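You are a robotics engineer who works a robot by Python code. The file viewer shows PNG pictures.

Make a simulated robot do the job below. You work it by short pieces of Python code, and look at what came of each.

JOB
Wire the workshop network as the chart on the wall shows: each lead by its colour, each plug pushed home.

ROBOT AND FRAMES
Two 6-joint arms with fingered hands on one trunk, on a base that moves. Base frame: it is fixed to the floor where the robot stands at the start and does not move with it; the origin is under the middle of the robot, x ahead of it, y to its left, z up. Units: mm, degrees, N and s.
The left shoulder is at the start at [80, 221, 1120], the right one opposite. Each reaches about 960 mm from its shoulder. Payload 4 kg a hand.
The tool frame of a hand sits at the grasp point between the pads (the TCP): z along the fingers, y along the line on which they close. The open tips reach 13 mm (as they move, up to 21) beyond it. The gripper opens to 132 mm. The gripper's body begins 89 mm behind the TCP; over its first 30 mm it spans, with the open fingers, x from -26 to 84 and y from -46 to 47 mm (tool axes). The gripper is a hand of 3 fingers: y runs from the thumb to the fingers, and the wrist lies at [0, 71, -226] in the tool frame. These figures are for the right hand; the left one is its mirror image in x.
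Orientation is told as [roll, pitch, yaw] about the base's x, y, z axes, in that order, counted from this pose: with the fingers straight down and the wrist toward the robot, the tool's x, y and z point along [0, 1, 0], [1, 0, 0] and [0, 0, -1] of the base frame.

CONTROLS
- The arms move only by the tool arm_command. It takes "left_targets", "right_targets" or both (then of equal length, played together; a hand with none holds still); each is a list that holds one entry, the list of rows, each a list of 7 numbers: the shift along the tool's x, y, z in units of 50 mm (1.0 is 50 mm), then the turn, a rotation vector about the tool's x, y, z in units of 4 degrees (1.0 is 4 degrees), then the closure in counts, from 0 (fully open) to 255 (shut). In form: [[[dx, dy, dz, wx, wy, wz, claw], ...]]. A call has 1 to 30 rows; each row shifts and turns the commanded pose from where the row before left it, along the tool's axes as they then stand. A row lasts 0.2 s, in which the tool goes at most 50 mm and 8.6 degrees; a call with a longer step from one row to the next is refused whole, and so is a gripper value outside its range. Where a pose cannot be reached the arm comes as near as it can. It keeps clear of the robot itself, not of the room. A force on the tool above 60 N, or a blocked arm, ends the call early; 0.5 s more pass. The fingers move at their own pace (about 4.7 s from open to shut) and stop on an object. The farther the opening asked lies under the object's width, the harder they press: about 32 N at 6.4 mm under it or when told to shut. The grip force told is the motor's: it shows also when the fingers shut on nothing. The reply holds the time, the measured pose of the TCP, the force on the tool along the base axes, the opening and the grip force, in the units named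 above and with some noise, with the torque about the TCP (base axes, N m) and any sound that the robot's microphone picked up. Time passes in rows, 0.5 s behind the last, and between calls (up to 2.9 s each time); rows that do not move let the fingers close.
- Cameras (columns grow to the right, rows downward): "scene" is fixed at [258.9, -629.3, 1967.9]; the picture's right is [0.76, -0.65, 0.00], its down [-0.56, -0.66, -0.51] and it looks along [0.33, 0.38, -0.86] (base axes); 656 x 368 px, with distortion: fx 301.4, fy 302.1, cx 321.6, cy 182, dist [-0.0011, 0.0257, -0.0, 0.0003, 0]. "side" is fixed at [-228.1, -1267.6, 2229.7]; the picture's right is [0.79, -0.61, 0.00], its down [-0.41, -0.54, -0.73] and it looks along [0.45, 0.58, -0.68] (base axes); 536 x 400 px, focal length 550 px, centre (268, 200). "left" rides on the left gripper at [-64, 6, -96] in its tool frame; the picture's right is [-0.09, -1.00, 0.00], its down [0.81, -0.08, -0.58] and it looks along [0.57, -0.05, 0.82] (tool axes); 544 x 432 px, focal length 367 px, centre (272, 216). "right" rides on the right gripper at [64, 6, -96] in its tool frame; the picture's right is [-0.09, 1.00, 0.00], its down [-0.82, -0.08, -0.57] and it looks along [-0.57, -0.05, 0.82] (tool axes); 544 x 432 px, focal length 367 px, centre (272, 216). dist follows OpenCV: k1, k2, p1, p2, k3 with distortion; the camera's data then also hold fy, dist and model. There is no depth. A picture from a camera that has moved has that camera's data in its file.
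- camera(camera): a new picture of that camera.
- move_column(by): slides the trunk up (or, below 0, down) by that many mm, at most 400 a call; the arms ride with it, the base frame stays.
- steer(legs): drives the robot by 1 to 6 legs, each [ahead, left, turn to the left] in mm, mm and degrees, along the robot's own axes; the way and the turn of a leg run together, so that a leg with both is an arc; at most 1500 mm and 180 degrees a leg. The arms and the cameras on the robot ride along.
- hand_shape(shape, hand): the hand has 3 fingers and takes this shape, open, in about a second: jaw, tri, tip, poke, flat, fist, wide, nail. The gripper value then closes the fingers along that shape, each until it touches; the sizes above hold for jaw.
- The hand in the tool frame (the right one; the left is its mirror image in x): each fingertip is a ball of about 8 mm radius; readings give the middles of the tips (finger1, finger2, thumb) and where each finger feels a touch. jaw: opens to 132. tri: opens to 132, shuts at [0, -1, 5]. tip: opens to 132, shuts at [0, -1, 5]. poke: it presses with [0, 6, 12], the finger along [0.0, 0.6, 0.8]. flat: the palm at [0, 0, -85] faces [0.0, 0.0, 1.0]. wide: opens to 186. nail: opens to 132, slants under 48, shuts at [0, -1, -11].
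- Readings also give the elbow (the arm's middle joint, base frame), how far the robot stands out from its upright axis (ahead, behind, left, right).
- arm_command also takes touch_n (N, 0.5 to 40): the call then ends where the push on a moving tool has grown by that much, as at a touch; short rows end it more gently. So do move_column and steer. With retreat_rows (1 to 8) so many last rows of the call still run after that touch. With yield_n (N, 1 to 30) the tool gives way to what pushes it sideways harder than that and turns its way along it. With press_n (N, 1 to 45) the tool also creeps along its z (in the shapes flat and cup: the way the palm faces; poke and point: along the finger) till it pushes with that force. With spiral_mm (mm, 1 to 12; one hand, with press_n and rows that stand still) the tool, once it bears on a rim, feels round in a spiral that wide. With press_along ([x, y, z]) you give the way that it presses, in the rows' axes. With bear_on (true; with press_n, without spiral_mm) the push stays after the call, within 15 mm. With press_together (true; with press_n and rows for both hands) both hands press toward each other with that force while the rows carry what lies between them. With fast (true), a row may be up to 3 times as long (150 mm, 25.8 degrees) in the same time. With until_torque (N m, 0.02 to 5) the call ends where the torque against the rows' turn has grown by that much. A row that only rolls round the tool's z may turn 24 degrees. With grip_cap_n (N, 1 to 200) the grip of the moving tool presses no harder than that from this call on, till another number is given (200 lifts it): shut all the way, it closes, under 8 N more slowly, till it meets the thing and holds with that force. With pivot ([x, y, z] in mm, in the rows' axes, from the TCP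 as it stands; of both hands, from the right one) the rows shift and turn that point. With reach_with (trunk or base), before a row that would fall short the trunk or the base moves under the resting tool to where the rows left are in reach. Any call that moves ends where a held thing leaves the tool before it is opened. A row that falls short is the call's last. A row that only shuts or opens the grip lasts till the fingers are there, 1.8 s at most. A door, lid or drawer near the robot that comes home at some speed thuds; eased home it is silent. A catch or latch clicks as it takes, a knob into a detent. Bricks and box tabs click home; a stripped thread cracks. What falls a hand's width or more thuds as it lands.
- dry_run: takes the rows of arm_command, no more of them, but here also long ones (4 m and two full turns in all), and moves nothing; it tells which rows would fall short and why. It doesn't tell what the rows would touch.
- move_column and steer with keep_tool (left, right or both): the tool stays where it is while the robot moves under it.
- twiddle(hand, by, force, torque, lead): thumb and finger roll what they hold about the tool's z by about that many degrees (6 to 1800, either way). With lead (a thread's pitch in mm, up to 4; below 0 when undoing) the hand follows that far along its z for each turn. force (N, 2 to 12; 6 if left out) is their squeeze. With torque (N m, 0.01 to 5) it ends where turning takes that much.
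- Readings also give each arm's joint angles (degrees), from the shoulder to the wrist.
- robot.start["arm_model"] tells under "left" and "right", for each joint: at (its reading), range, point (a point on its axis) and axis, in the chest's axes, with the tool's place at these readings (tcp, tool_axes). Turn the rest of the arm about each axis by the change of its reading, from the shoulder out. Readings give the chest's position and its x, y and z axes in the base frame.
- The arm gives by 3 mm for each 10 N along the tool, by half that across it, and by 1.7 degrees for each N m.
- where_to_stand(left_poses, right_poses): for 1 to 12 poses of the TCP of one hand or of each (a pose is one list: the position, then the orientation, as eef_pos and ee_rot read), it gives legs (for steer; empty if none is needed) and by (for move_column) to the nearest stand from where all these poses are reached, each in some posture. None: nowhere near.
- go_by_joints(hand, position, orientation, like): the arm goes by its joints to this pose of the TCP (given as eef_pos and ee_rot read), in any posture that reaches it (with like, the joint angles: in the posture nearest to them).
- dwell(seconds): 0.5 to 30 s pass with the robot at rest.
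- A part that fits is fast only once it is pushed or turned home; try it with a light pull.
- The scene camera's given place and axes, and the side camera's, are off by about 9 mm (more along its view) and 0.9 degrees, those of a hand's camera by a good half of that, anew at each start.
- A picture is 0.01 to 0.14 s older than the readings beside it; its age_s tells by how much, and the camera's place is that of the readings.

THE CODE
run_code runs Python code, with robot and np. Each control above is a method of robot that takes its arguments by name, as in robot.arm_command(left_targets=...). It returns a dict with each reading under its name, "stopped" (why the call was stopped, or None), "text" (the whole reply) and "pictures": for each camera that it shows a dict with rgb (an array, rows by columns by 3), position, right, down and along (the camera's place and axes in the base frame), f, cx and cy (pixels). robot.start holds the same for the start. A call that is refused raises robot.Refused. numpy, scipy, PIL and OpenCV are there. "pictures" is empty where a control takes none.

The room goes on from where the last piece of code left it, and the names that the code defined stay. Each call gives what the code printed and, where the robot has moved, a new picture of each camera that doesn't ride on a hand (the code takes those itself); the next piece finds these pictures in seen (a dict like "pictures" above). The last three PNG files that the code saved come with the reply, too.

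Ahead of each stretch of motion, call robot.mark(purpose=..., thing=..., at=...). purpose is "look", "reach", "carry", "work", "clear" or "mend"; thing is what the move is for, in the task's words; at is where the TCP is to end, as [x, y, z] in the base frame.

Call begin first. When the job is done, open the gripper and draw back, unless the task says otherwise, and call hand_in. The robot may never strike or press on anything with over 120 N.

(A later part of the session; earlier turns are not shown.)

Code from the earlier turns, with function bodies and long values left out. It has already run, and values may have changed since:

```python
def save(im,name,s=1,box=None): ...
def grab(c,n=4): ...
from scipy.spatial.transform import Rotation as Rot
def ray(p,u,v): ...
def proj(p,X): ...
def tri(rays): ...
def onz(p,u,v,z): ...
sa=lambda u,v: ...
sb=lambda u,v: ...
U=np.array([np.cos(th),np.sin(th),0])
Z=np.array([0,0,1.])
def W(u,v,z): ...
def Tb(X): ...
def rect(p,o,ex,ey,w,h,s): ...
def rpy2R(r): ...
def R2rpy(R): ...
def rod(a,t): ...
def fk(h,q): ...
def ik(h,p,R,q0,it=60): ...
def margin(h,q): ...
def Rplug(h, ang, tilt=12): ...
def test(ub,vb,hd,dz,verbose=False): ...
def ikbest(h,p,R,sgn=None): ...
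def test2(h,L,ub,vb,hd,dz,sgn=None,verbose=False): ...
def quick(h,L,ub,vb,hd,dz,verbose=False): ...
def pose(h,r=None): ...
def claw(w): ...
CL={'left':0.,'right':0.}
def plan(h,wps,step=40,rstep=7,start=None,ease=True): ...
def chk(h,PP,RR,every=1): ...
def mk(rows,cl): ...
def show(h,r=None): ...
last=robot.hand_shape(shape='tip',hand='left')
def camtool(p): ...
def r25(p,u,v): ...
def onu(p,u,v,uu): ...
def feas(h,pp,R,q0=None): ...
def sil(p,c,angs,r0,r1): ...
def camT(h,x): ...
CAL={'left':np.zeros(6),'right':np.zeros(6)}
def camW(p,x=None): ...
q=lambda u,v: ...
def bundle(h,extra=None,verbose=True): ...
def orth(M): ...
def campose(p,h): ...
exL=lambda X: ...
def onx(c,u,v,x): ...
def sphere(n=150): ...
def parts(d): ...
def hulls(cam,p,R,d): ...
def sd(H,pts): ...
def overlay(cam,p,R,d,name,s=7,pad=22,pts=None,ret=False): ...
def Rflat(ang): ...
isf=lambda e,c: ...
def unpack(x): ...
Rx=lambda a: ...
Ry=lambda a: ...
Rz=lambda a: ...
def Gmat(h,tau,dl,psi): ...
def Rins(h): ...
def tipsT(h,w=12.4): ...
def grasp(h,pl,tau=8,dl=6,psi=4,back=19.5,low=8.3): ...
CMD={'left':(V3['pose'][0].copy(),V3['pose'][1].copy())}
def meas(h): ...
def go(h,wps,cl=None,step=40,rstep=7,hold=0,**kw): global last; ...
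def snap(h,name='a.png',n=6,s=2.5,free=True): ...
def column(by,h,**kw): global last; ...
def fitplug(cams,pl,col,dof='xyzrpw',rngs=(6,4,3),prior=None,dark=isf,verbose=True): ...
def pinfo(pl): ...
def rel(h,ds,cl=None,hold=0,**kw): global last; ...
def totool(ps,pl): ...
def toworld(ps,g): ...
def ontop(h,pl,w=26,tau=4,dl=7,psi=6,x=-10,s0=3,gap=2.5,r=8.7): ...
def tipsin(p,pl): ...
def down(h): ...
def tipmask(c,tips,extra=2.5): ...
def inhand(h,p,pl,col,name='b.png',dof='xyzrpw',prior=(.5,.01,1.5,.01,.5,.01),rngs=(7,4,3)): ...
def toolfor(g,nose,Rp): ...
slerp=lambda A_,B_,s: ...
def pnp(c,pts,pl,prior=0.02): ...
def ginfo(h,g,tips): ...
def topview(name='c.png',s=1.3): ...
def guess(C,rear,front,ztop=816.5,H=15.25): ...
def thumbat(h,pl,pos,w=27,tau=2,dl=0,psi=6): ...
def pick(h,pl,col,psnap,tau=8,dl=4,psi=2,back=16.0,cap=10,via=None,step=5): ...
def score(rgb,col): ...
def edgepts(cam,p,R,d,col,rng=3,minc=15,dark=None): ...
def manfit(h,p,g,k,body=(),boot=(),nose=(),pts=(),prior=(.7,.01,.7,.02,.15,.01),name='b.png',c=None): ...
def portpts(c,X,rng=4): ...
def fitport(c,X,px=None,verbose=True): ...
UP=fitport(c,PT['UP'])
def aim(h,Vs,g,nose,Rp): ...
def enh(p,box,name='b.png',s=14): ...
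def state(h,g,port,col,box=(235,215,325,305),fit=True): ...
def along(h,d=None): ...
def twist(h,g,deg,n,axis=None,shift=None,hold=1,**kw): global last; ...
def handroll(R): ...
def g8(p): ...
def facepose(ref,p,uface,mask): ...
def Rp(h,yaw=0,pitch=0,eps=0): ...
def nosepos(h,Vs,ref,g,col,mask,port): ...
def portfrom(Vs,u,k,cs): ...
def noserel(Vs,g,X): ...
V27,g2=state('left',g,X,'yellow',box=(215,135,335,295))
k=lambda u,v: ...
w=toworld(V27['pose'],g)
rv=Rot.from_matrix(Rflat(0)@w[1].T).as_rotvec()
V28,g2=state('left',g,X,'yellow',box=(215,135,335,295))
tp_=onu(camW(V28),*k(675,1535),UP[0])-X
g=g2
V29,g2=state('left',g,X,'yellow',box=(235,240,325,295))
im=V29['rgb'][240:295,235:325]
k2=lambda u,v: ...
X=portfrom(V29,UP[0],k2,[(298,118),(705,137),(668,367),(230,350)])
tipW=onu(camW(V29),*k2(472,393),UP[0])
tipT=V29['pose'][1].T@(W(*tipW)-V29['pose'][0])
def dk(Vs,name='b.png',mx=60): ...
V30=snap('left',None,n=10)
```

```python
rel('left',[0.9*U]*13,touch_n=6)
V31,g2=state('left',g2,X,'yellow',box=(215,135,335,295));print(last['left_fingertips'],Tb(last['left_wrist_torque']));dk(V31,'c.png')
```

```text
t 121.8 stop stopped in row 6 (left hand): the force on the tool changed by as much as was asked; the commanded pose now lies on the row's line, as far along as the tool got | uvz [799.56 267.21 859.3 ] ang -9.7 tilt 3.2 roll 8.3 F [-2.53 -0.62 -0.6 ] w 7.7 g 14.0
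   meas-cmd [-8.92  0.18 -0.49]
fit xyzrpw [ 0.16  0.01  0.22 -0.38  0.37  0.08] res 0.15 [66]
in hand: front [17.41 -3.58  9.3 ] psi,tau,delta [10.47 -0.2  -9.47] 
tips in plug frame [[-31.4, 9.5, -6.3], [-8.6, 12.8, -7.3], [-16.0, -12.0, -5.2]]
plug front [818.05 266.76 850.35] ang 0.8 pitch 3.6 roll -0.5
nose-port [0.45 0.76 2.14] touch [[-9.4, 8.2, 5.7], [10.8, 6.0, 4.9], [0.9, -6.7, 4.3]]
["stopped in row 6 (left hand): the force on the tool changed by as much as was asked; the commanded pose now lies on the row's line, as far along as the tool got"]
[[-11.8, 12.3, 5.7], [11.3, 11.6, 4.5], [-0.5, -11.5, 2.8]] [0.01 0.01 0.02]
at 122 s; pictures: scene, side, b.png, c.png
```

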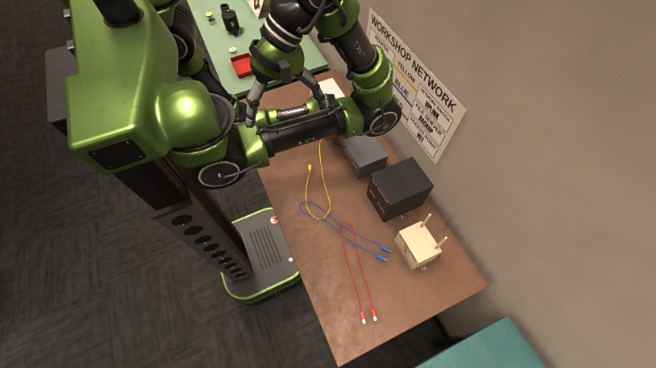

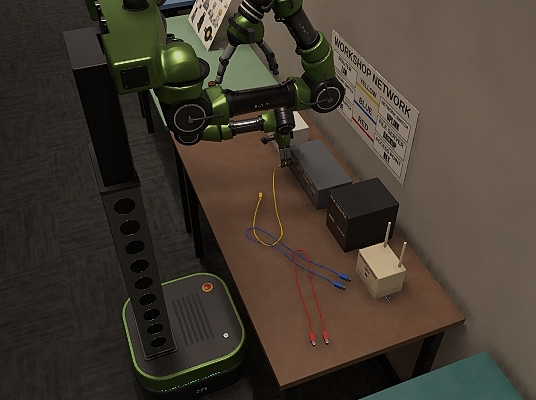

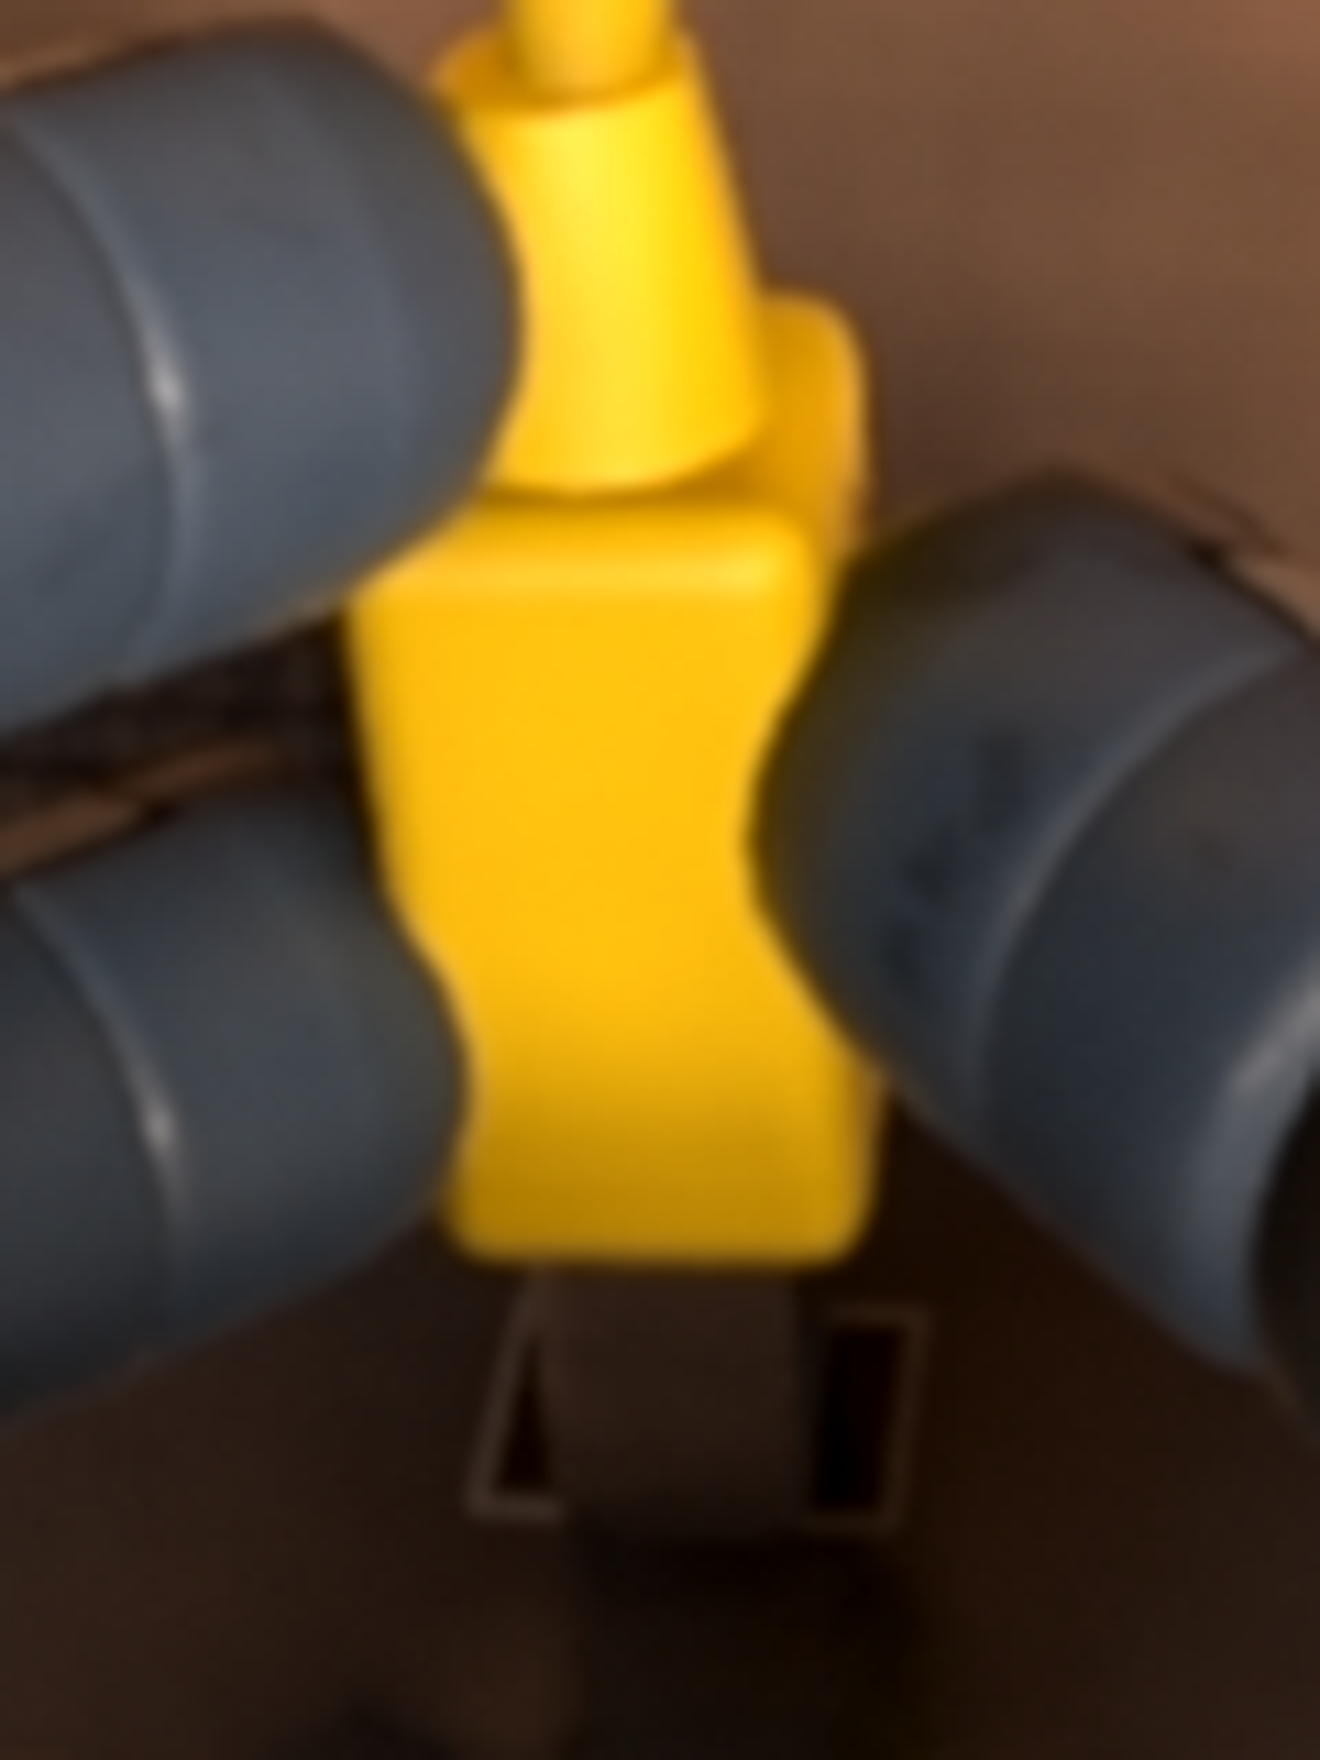

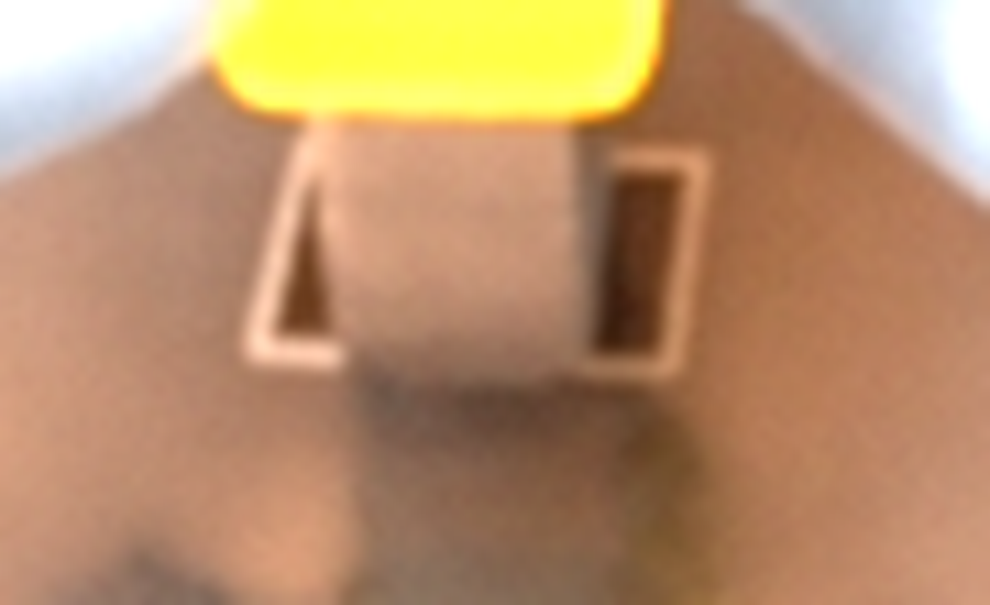

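```python
rel('left',[W(-.5,0,-.35),W(-.2,0,-.35),0*U]+[0.8*U]*14,touch_n=12)
V32,g2=state('left',g2,X,'yellow',box=(215,135,335,295));print(last['left_fingertips'],Tb(last['left_wrist_torque']));V32['rgb']=grab('left',16)['rgb'];dk(V32,'c.png')
```

```text
t 124.8 stop stopped in row 12 (left hand): the force on the tool changed by as much as was asked; the commanded pose now lies on the row's line, as far along as the tool got | uvz [799.91 268.14 858.2 ] ang -9.9 tilt 3.0 roll 8.3 F [-5.93 -1.09  2.6 ] w 7.7 g 14.0
   meas-cmd [-10.54   0.75  -0.04]
fit xyzrpw [ 0.18  0.14 -0.52 -0.03  3.32 -0.46] res 0.12 [65]
in hand: front [17.56 -3.37  8.04] psi,tau,delta [ 10.94  -3.46 -10.06] 
tips in plug frame [[-31.3, 9.2, -6.8], [-8.5, 12.7, -6.5], [-15.8, -12.1, -4.8]]
plug front [818.06 267.43 850.82] ang 1.1 pitch 6.7 roll -0.5
nose-port [0.39 1.49 3.31] touch [[-8.1, 7.7, 6.2], [10.8, 5.9, 4.0], [1.5, -5.3, 3.1]]
["stopped in row 12 (left hand): the force on the tool changed by as much as was asked; the commanded pose now lies on the row's line, as far along as the tool got"]
[[-11.8, 12.3, 5.7], [11.3, 11.6, 4.5], [-0.5, -11.5, 2.8]] [ 0.01 -0.06  0.02]
at 125 s; pictures: scene, side, b.png, c.png
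```

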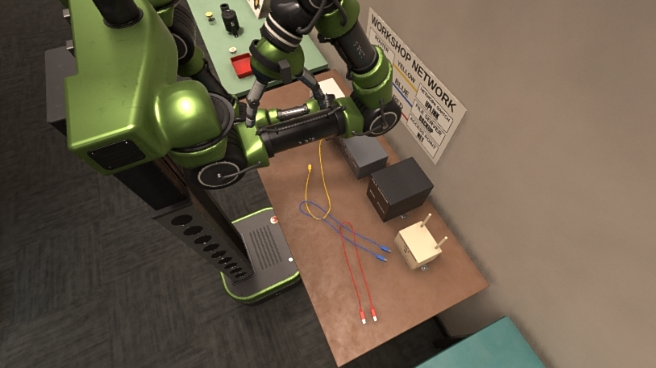

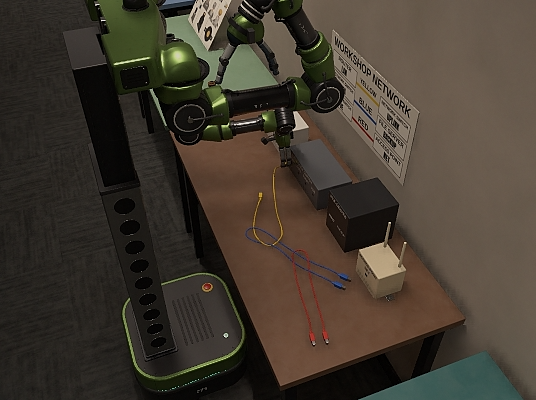

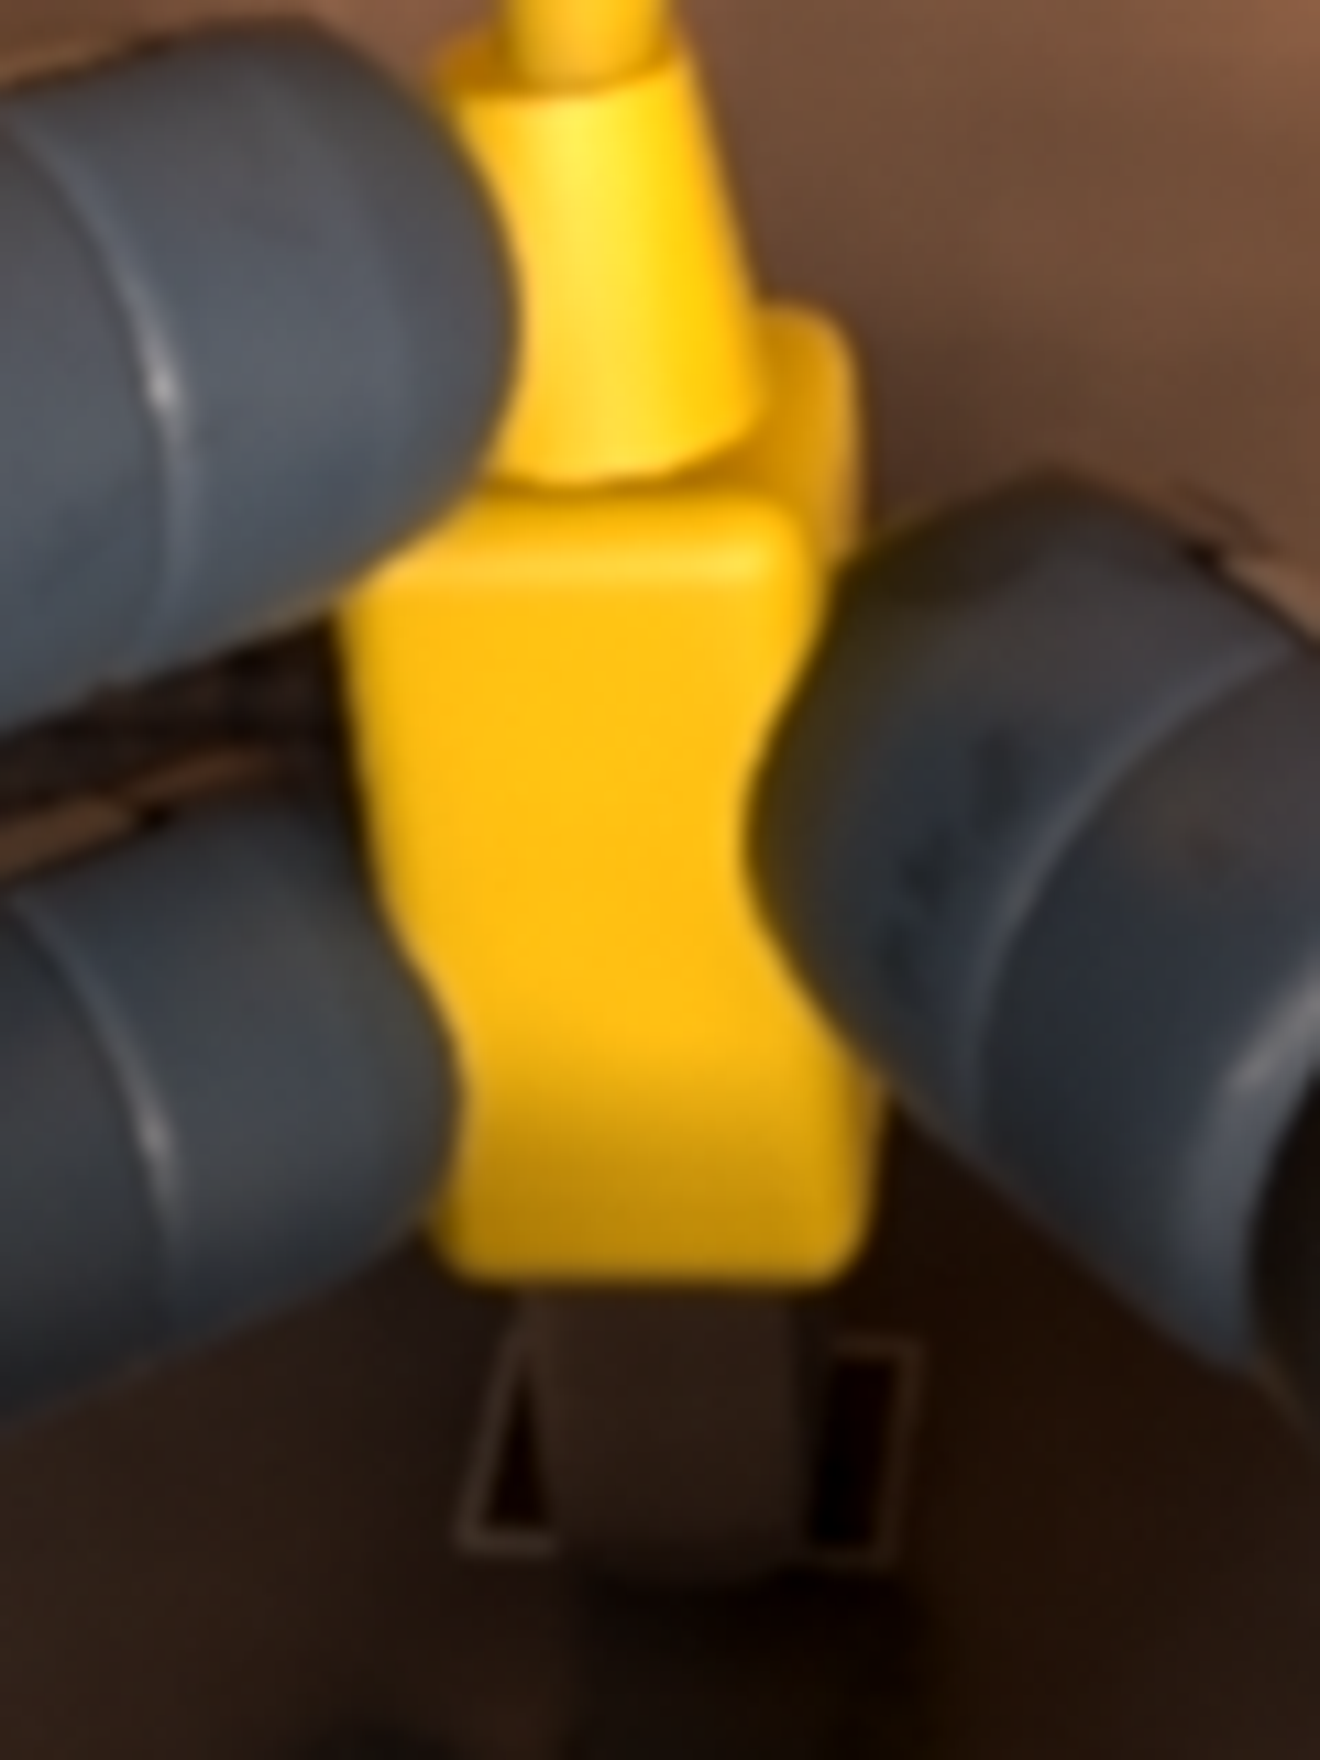

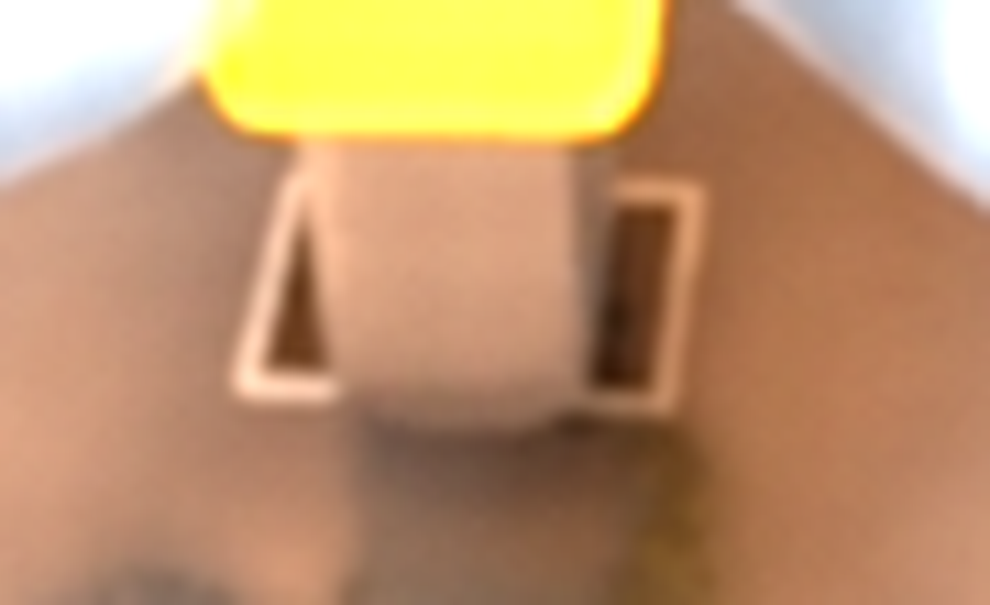

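```python
robot.mark(purpose='mend',thing='yellow lead, first plug: lay it flat to grip anew',at=list(W(735,262,820)))
rel('left',[-x*U for x in (4,10,15,15,10,5)],grip_cap_n=10)
CMD['left']=meas('left')
column(70,'left',keep_tool='left')
V33=snap('left');print(last['left_fingertips'],last.get('left_touch'))
g=inhand('left',V33,(g2[0]+[.6,0,1.2],g2[1]),'yellow',rngs=(4,2),prior=(1,.01,1.5,.01,.2,.01))
```

```text
t 126.3 stop None | uvz [740.79 267.42 858.3 ] ang -9.9 tilt 3.5 roll 8.4 F [ 0.26  0.18 -0.3 ] w 7.6 g 10.1
   meas-cmd [ 0.79 -0.56 -0.25]
t 128.1 stop None | uvz [741.28 267.56 858.8 ] ang -9.8 tilt 3.5 roll 8.4 F [ 0.26  0.18 -1.5 ] w 7.5 g 9.8
   meas-cmd [0.22 0.39 0.15] [-776.0, 64.0]
[[-11.9, 11.2, 5.5], [11.3, 11.6, 4.5], [-0.3, -13.3, 3.9]] [[-8.9, 7.4, 7.0], [11.8, 4.4, 4.5], [1.0, -5.8, 4.2]]
fit xyzrpw [-0.38 -0.72 -0.04 -1.46 -5.79  1.09] res 0.29 [88]
in hand: front [17.71 -3.95 10.46] psi,tau,delta [ 9.82  1.97 -7.58] 
tips in plug frame [[-31.8, 9.1, -5.9], [-9.1, 13.3, -7.7], [-16.2, -13.1, -4.6]]
crop 226 114 7
at 128 s; pictures: scene, side, a.png, b.png
```

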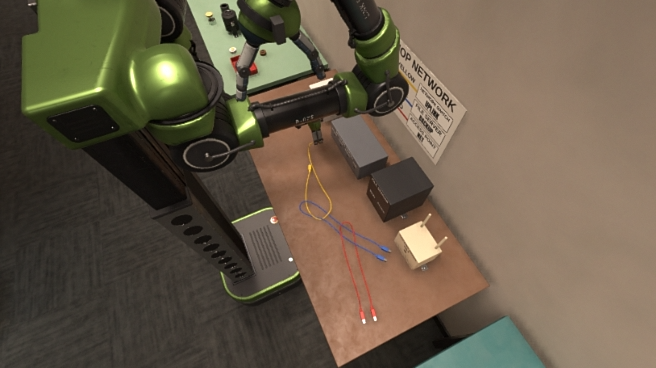

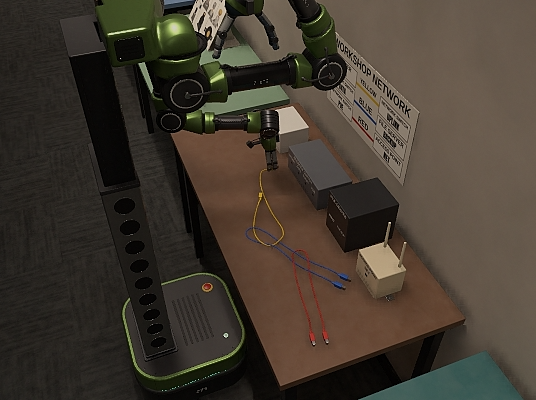

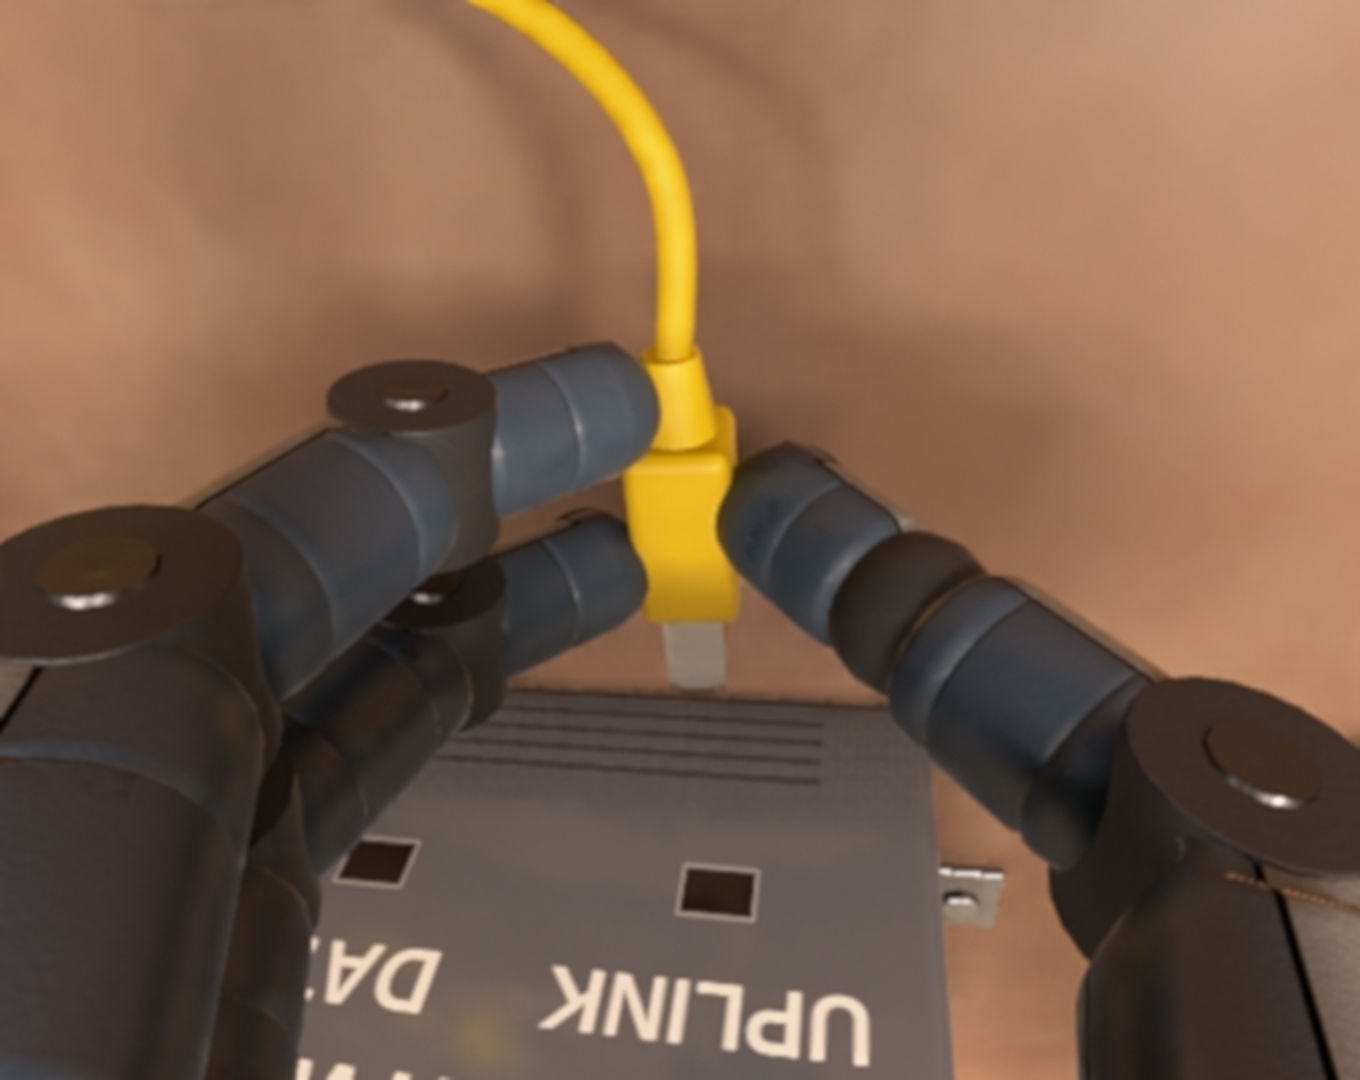

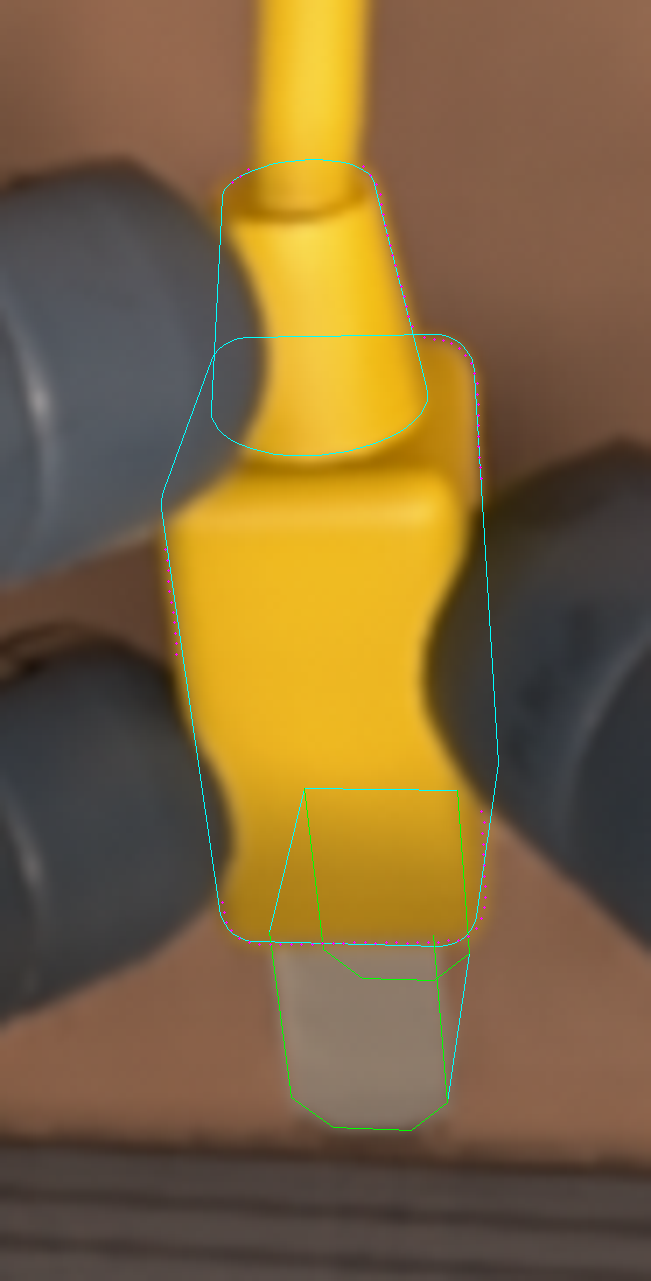

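```python
ZT=800.8
Rpl=Rflat(20)@Rx(27);Rt=Rpl@g[1].T
piv=W(742,262,ZT);pt=piv-Rt@(g[0]+g[1]@[-13,6.2,7.6])
print('tips rel pivot',[((pt+Rt@t-piv)@Rflat(20)*[1,1,-1]).round(1) for t in np.array(last['left_fingertips'])],feas('left',Tb(pt),Rt),feas('left',Tb(pt+18*Rflat(20)[:,1]+8*Z),Rt))
wp=[(pt+3*Z,Rt)]
rows,PP,RR=plan('left',wp,8,7,start=CMD['left']);t=robot.dry_run(left_targets=mk(rows[:30],255))['text'];print(t)
if t.startswith('every'):
    go('left',wp,step=8)
    rel('left',[-0.7*Z]*10,touch_n=2.5);print(last.get('left_touch'))
    V34=snap('left',free=False)
    print('tips rel pivot',[((V34['pose'][0]+V34['pose'][1]@t-piv)@Rflat(20)*[1,1,-1]).round(1) for t in np.array(last['left_fingertips'])])
```

```text
tips rel pivot [array([-18.8,   8.7,  10.7]), array([ 3.9, 13.3, 10.5]), array([ -3.2, -11.6,  19.7])] (array([ -28.,   22.,    0.,   43.,  -43., -106.,  -49.]), np.float64(0.0)) (array([ -29.,   24.,    0.,   41.,  -42., -107.,  -49.]), np.float64(0.0))
every row is in reach
left fingertips at the last pose, as now bent (base frame): [[767.0, 36.0, 814.0], [791.0, 33.0, 814.0], [782.0, 57.0, 823.0]]
t 129.9 stop None | uvz [737.52 257.84 821.6 ] ang 10.6 tilt -2.7 roll -19.2 F [ 0.26 -0.55  0.8 ] w 6.4 g 9.7
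   meas-cmd [ 0.18  0.37 -1.19] [0.14 0.02 0.22]
t 131.9 stop stopped in row 8 (left hand): the force on the tool changed by as much as was asked; the commanded pose now lies on the row's line, as far along as the tool got | uvz [736.74 257.3  819.1 ] ang 10.5 tilt -2.7 roll -19.1 F [ 0.28 -0.23  1.1 ] w 6.4 g 9.8
   meas-cmd [-0.12 -0.62  3.06]
[[-9.0, 7.3, 7.5], [11.1, 6.1, 5.4], [1.3, -5.5, 3.8]]
tips rel pivot [array([-19.7,   9.3,   8.5]), array([ 3.6, 13.8,  9.5]), array([-3.2, -9.5, 17.8])]
at 132 s; pictures: scene, side, a.png
```

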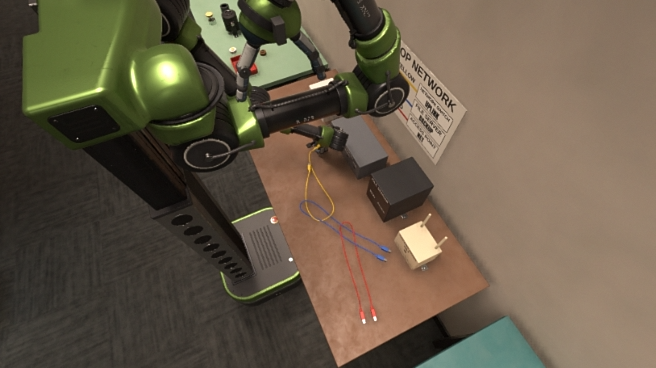

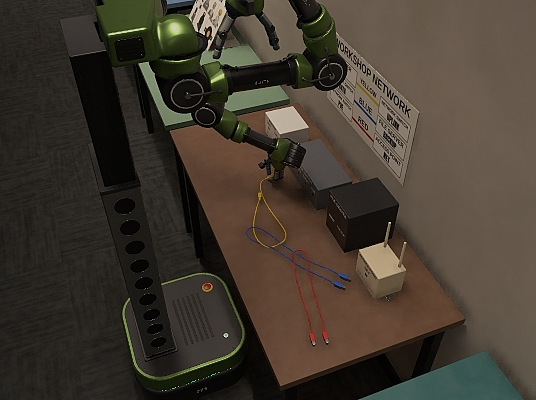

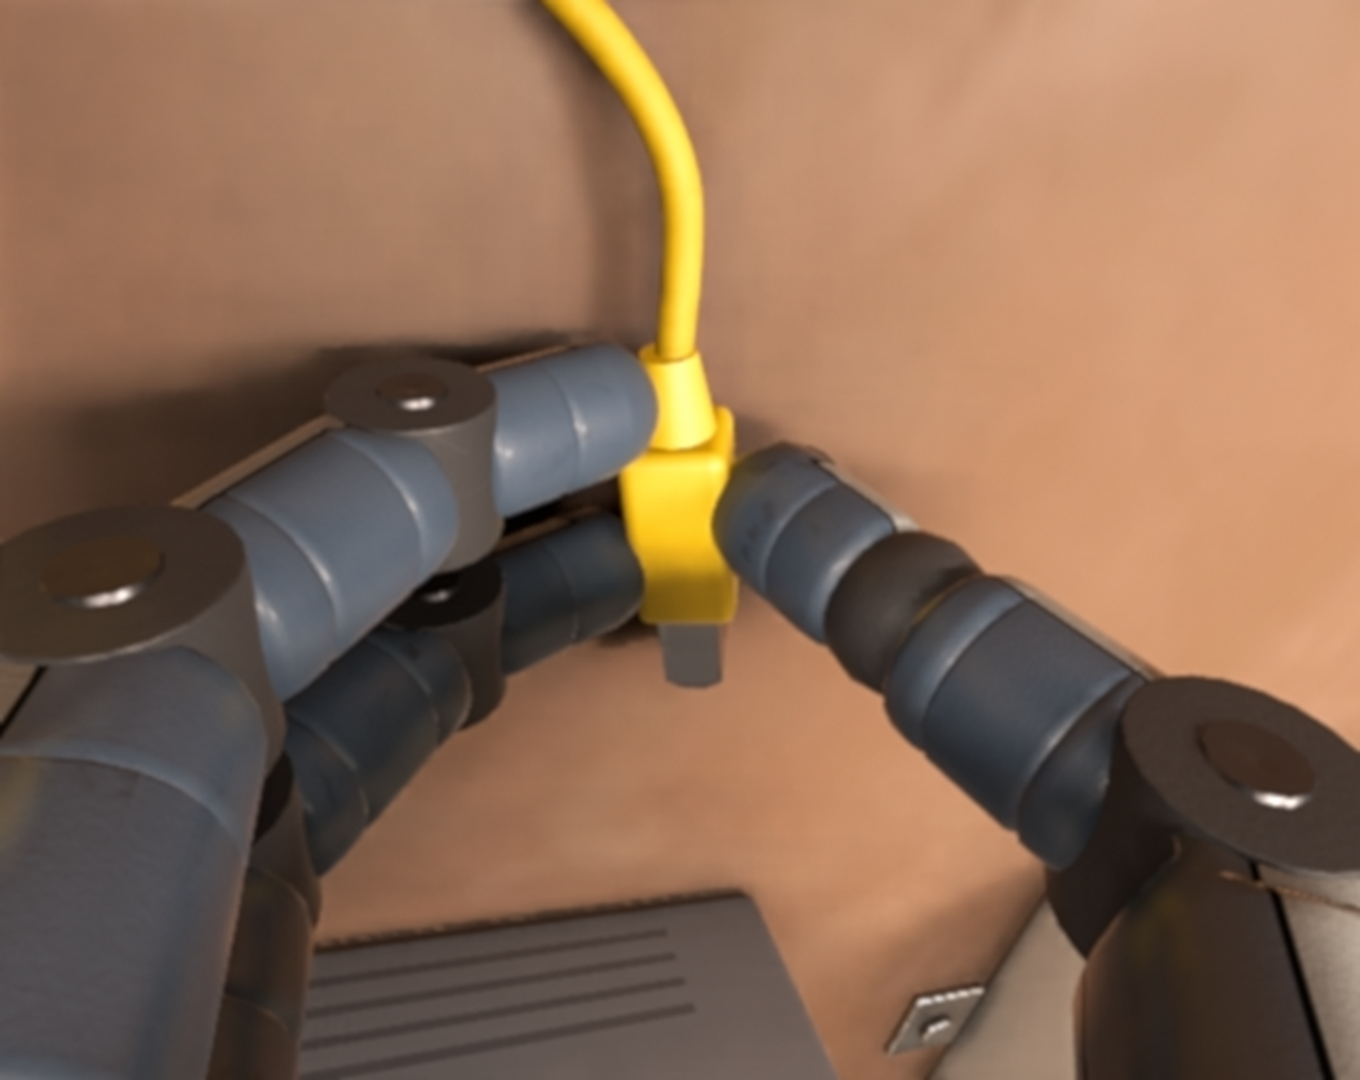

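```python
def poserows(h,poses,cls,**kw):
    global last
    p,R=CMD[h];rows=[]
    for p2,R2 in poses:
        rows.append(np.r_[R.T@(p2-p)/50,np.degrees(Rot.from_matrix(R.T@R2).as_rotvec())/4]);p,R=p2,R2
    last=robot.arm_command(**{h+'_targets':mk(np.array(rows),cls)},**kw);CL[h]=float(np.ravel(cls)[-1]);m_=meas(h);show(h);print('   meas-cmd',Tb(m_[0]-p))
    CMD[h]=m_ if last['stopped'] else (p,R)
a_,n=Rflat(20)[:,0],Rflat(20)[:,1]
p0,Ra=CMD['left'];th0=p0+Ra@np.array([0,-12,3.8]);ps_=[]
for i,(x,z) in enumerate([(2.5,-.7),(4.5,-.8),(6.5,-.6),(8.5,-.3),(10.5,0),(12.5,.2),(14.5,.3),(16.5,.3),(18.5,.3)]):
    dR=rod(a_,np.radians(-min(4+i,7)));ps_.append((th0+dR@(p0-th0)+x*n+z*Z,dR@Ra))
poserows('left',ps_,claw(12.6))
V35=snap('left',free=False);print(last['left_fingertips'],last.get('left_touch'))
print('tips rel pivot',[((V35['pose'][0]+V35['pose'][1]@t-piv)@Rflat(20)*[1,1,-1]).round(1) for t in np.array(last['left_fingertips'])])
save(V35['rgb'],'b.png',6,(170,110,370,290))
```

```text
t 134.3 stop None | uvz [743.52 240.31 820.  ] ang 10.3 tilt -1.5 roll -12.1 F [ 0.11 -0.38  0.2 ] w 11.1 g 0.0
   meas-cmd [ 0.18  0.17 -0.13]
[[-11.9, 14.2, 5.4], [11.3, 14.6, 6.2], [0.6, -15.3, 3.7]] None
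tips rel pivot [array([-19.4,  31.5,  11.8]), array([ 3.4, 35.6, 10.4]), array([-2.1,  5.5, 19.3])]
at 134 s; pictures: scene, side, a.png, b.png
```

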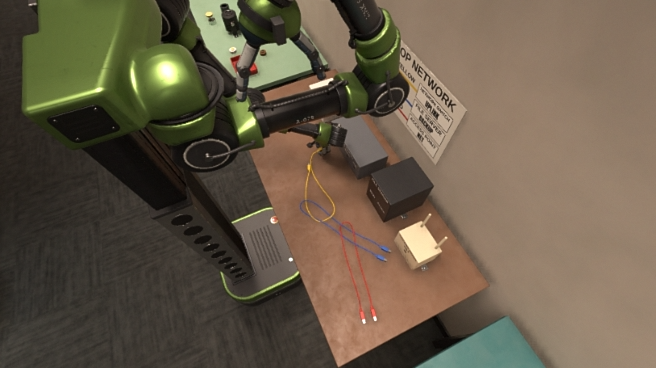

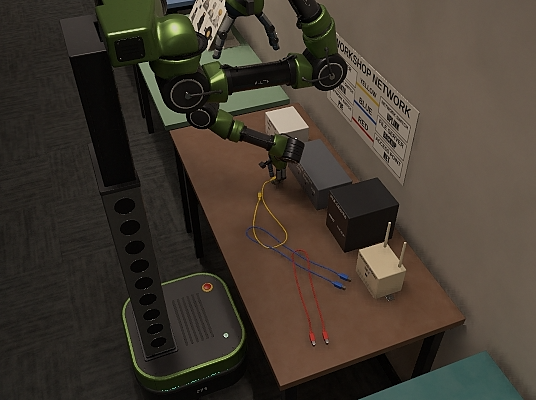

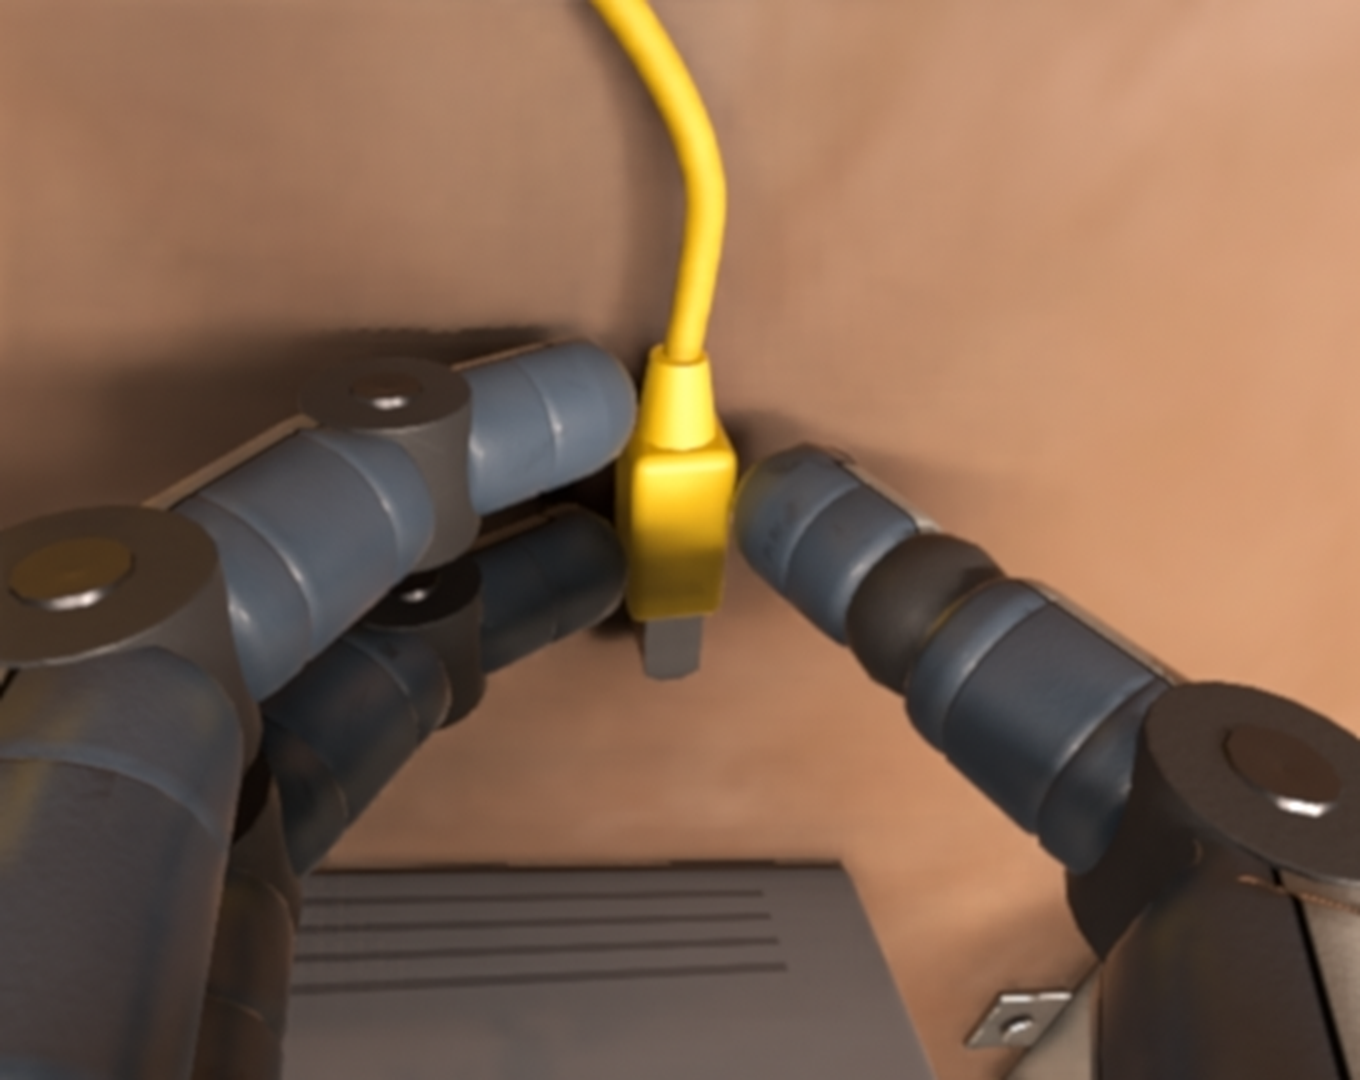

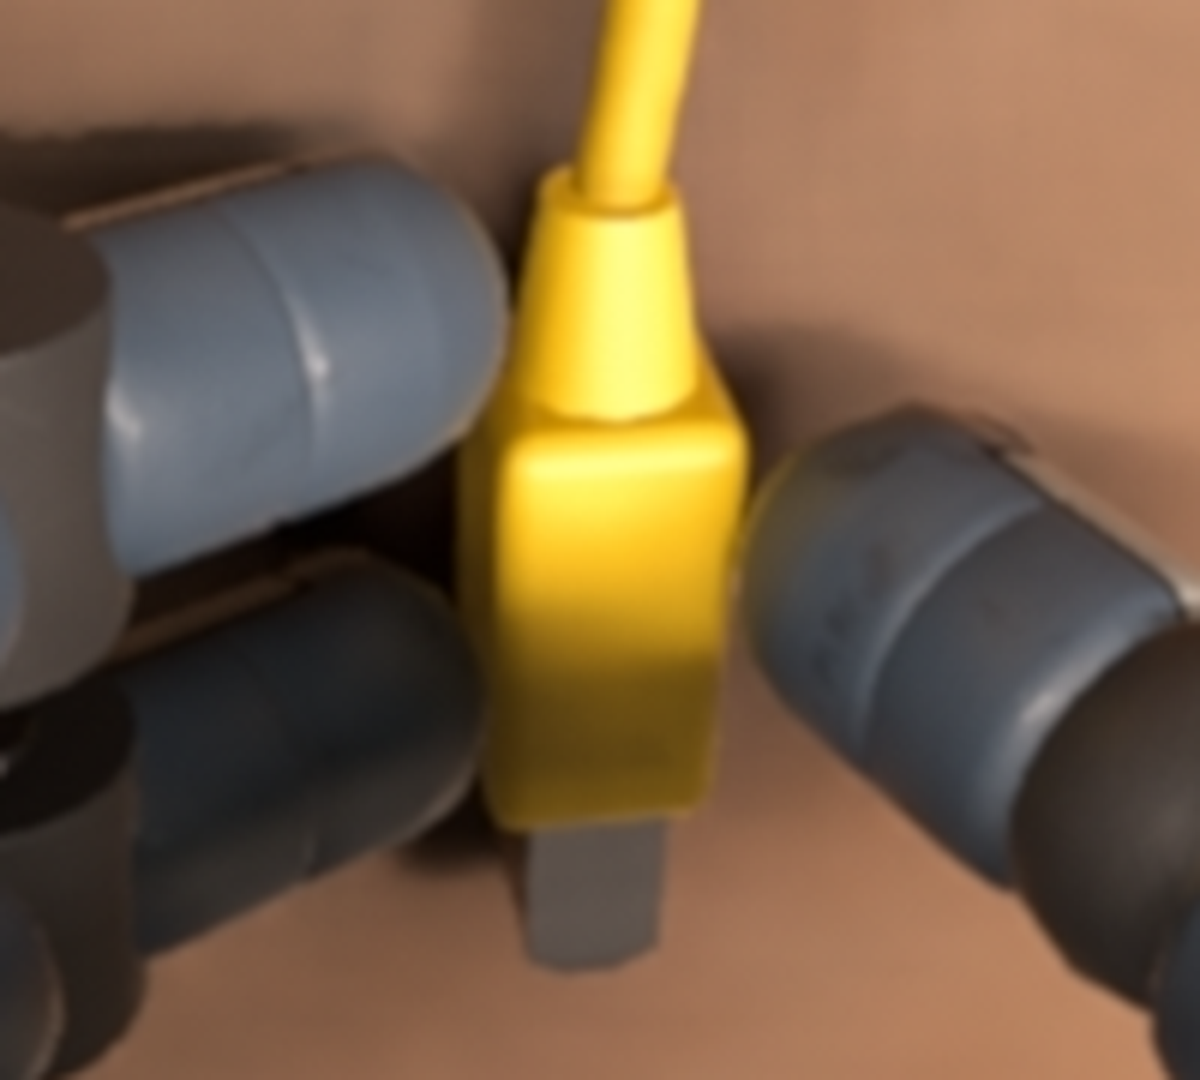

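```python
C35=camW(V35);A10,E=fitplug([C35],guess(C35,(687,453),(677,615)),'yellow','xyzw',dark=tipmask(camT('left',CAL['left']),V35['tips']));pinfo(A10);print(tipsin(V35,A10))
A10=(np.r_[A10[0][:2],ZT+7.6],A10[1]);A10,E=fitplug([C35],A10,'yellow','xyw',dark=tipmask(camT('left',CAL['left']),V35['tips']));pinfo(A10);print(tipsin(V35,A10))
def thumbat2(h,pl,pos,tips,tau=0,dl=22,psi=4):
    G=Gmat(h,tau,dl,psi);t=np.array(tips)@G.T;o=np.array(pos)-t[2]
    return pl[0]+pl[1]@o,pl[1]@G,t+o
tp,tR,tt=thumbat2('left',A10,(-14.5,-2.3,-(7.6+8.2+1.5)),[[-12.2,14.3,5.4],[12.2,14.3,5.6],[0,-15.2,3.9]]);print(tt,feas('left',Tb(tp),tR))
n=A10[1][:,1];a_=A10[1][:,0];off=CMD['left'][0]-V35['pose'][0];tp=tp+off
go('left',[(tp-8*n+0.3*Z,slerp(CMD['left'][1],tR,.6)),(tp,tR)],step=5,rstep=4)
rel('left',[-0.55*Z]*9,touch_n=1.8);print(last.get('left_touch'),last['left_fingertips'])
V36=snap('left',None,free=False);print(tipsin(V36,A10));save(V36['rgb'],'b.png',6,(200,110,400,290))
```

```text
guess len 24.5 ang 12.0
fit xyzw [ 1.73 -0.68  1.91  0.38] res 0.34 [75]
plug front [762.57 246.66 806.96] ang 11.6 pitch 0.0 roll 0.0
[[-31.7  14.8  -5.6]
 [ -8.5  15.6  -4.2]
 [-18.3 -13.4 -13.2]]
fit xyw [-1.1   0.49 -0.21] res 0.26 [77]
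plug front [761.58 246.01 808.4 ] ang 11.8 pitch 0.0 roll 0.0
[[-30.6  14.3  -4.2]
 [ -7.5  15.1  -2.8]
 [-17.2 -13.9 -11.7]]
[[-28.54  23.57  -4.86]
 [ -4.19  25.2   -4.67]
 [-14.5   -2.3  -17.3 ]] (array([ -32.,   27.,    0.,   34.,  -45., -106.,  -44.]), np.float64(0.0))
t 135.5 stop None | uvz [747.85 230.01 824.8 ] ang 8.1 tilt 0.1 roll -22.1 F [ 0.21 -0.36  0.8 ] w 12.2 g 0.0
   meas-cmd [0.26 0.44 1.06] [ 0.03 -0.16  0.22]
t 137.4 stop stopped in row 7 (left hand): the force on the tool changed by as much as was asked; the commanded pose now lies on the row's line, as far along as the tool got | uvz [747.96 229.63 822.6 ] ang 8.0 tilt -0.0 roll -21.9 F [-0.67 -0.92  1.4 ] w 12.0 g 0.1
   meas-cmd [-0.15 -0.25  4.06]
[None, None, [2.2, -12.3, 11.7]] [[-12.5, 13.4, 5.2], [11.3, 14.6, 6.2], [-0.4, -16.0, 4.4]]
[[-29.2  23.2  -4.6]
 [ -5.5  25.5  -3.3]
 [-15.3  -2.9 -16.4]]
at 137 s; pictures: scene, side, b.png
```

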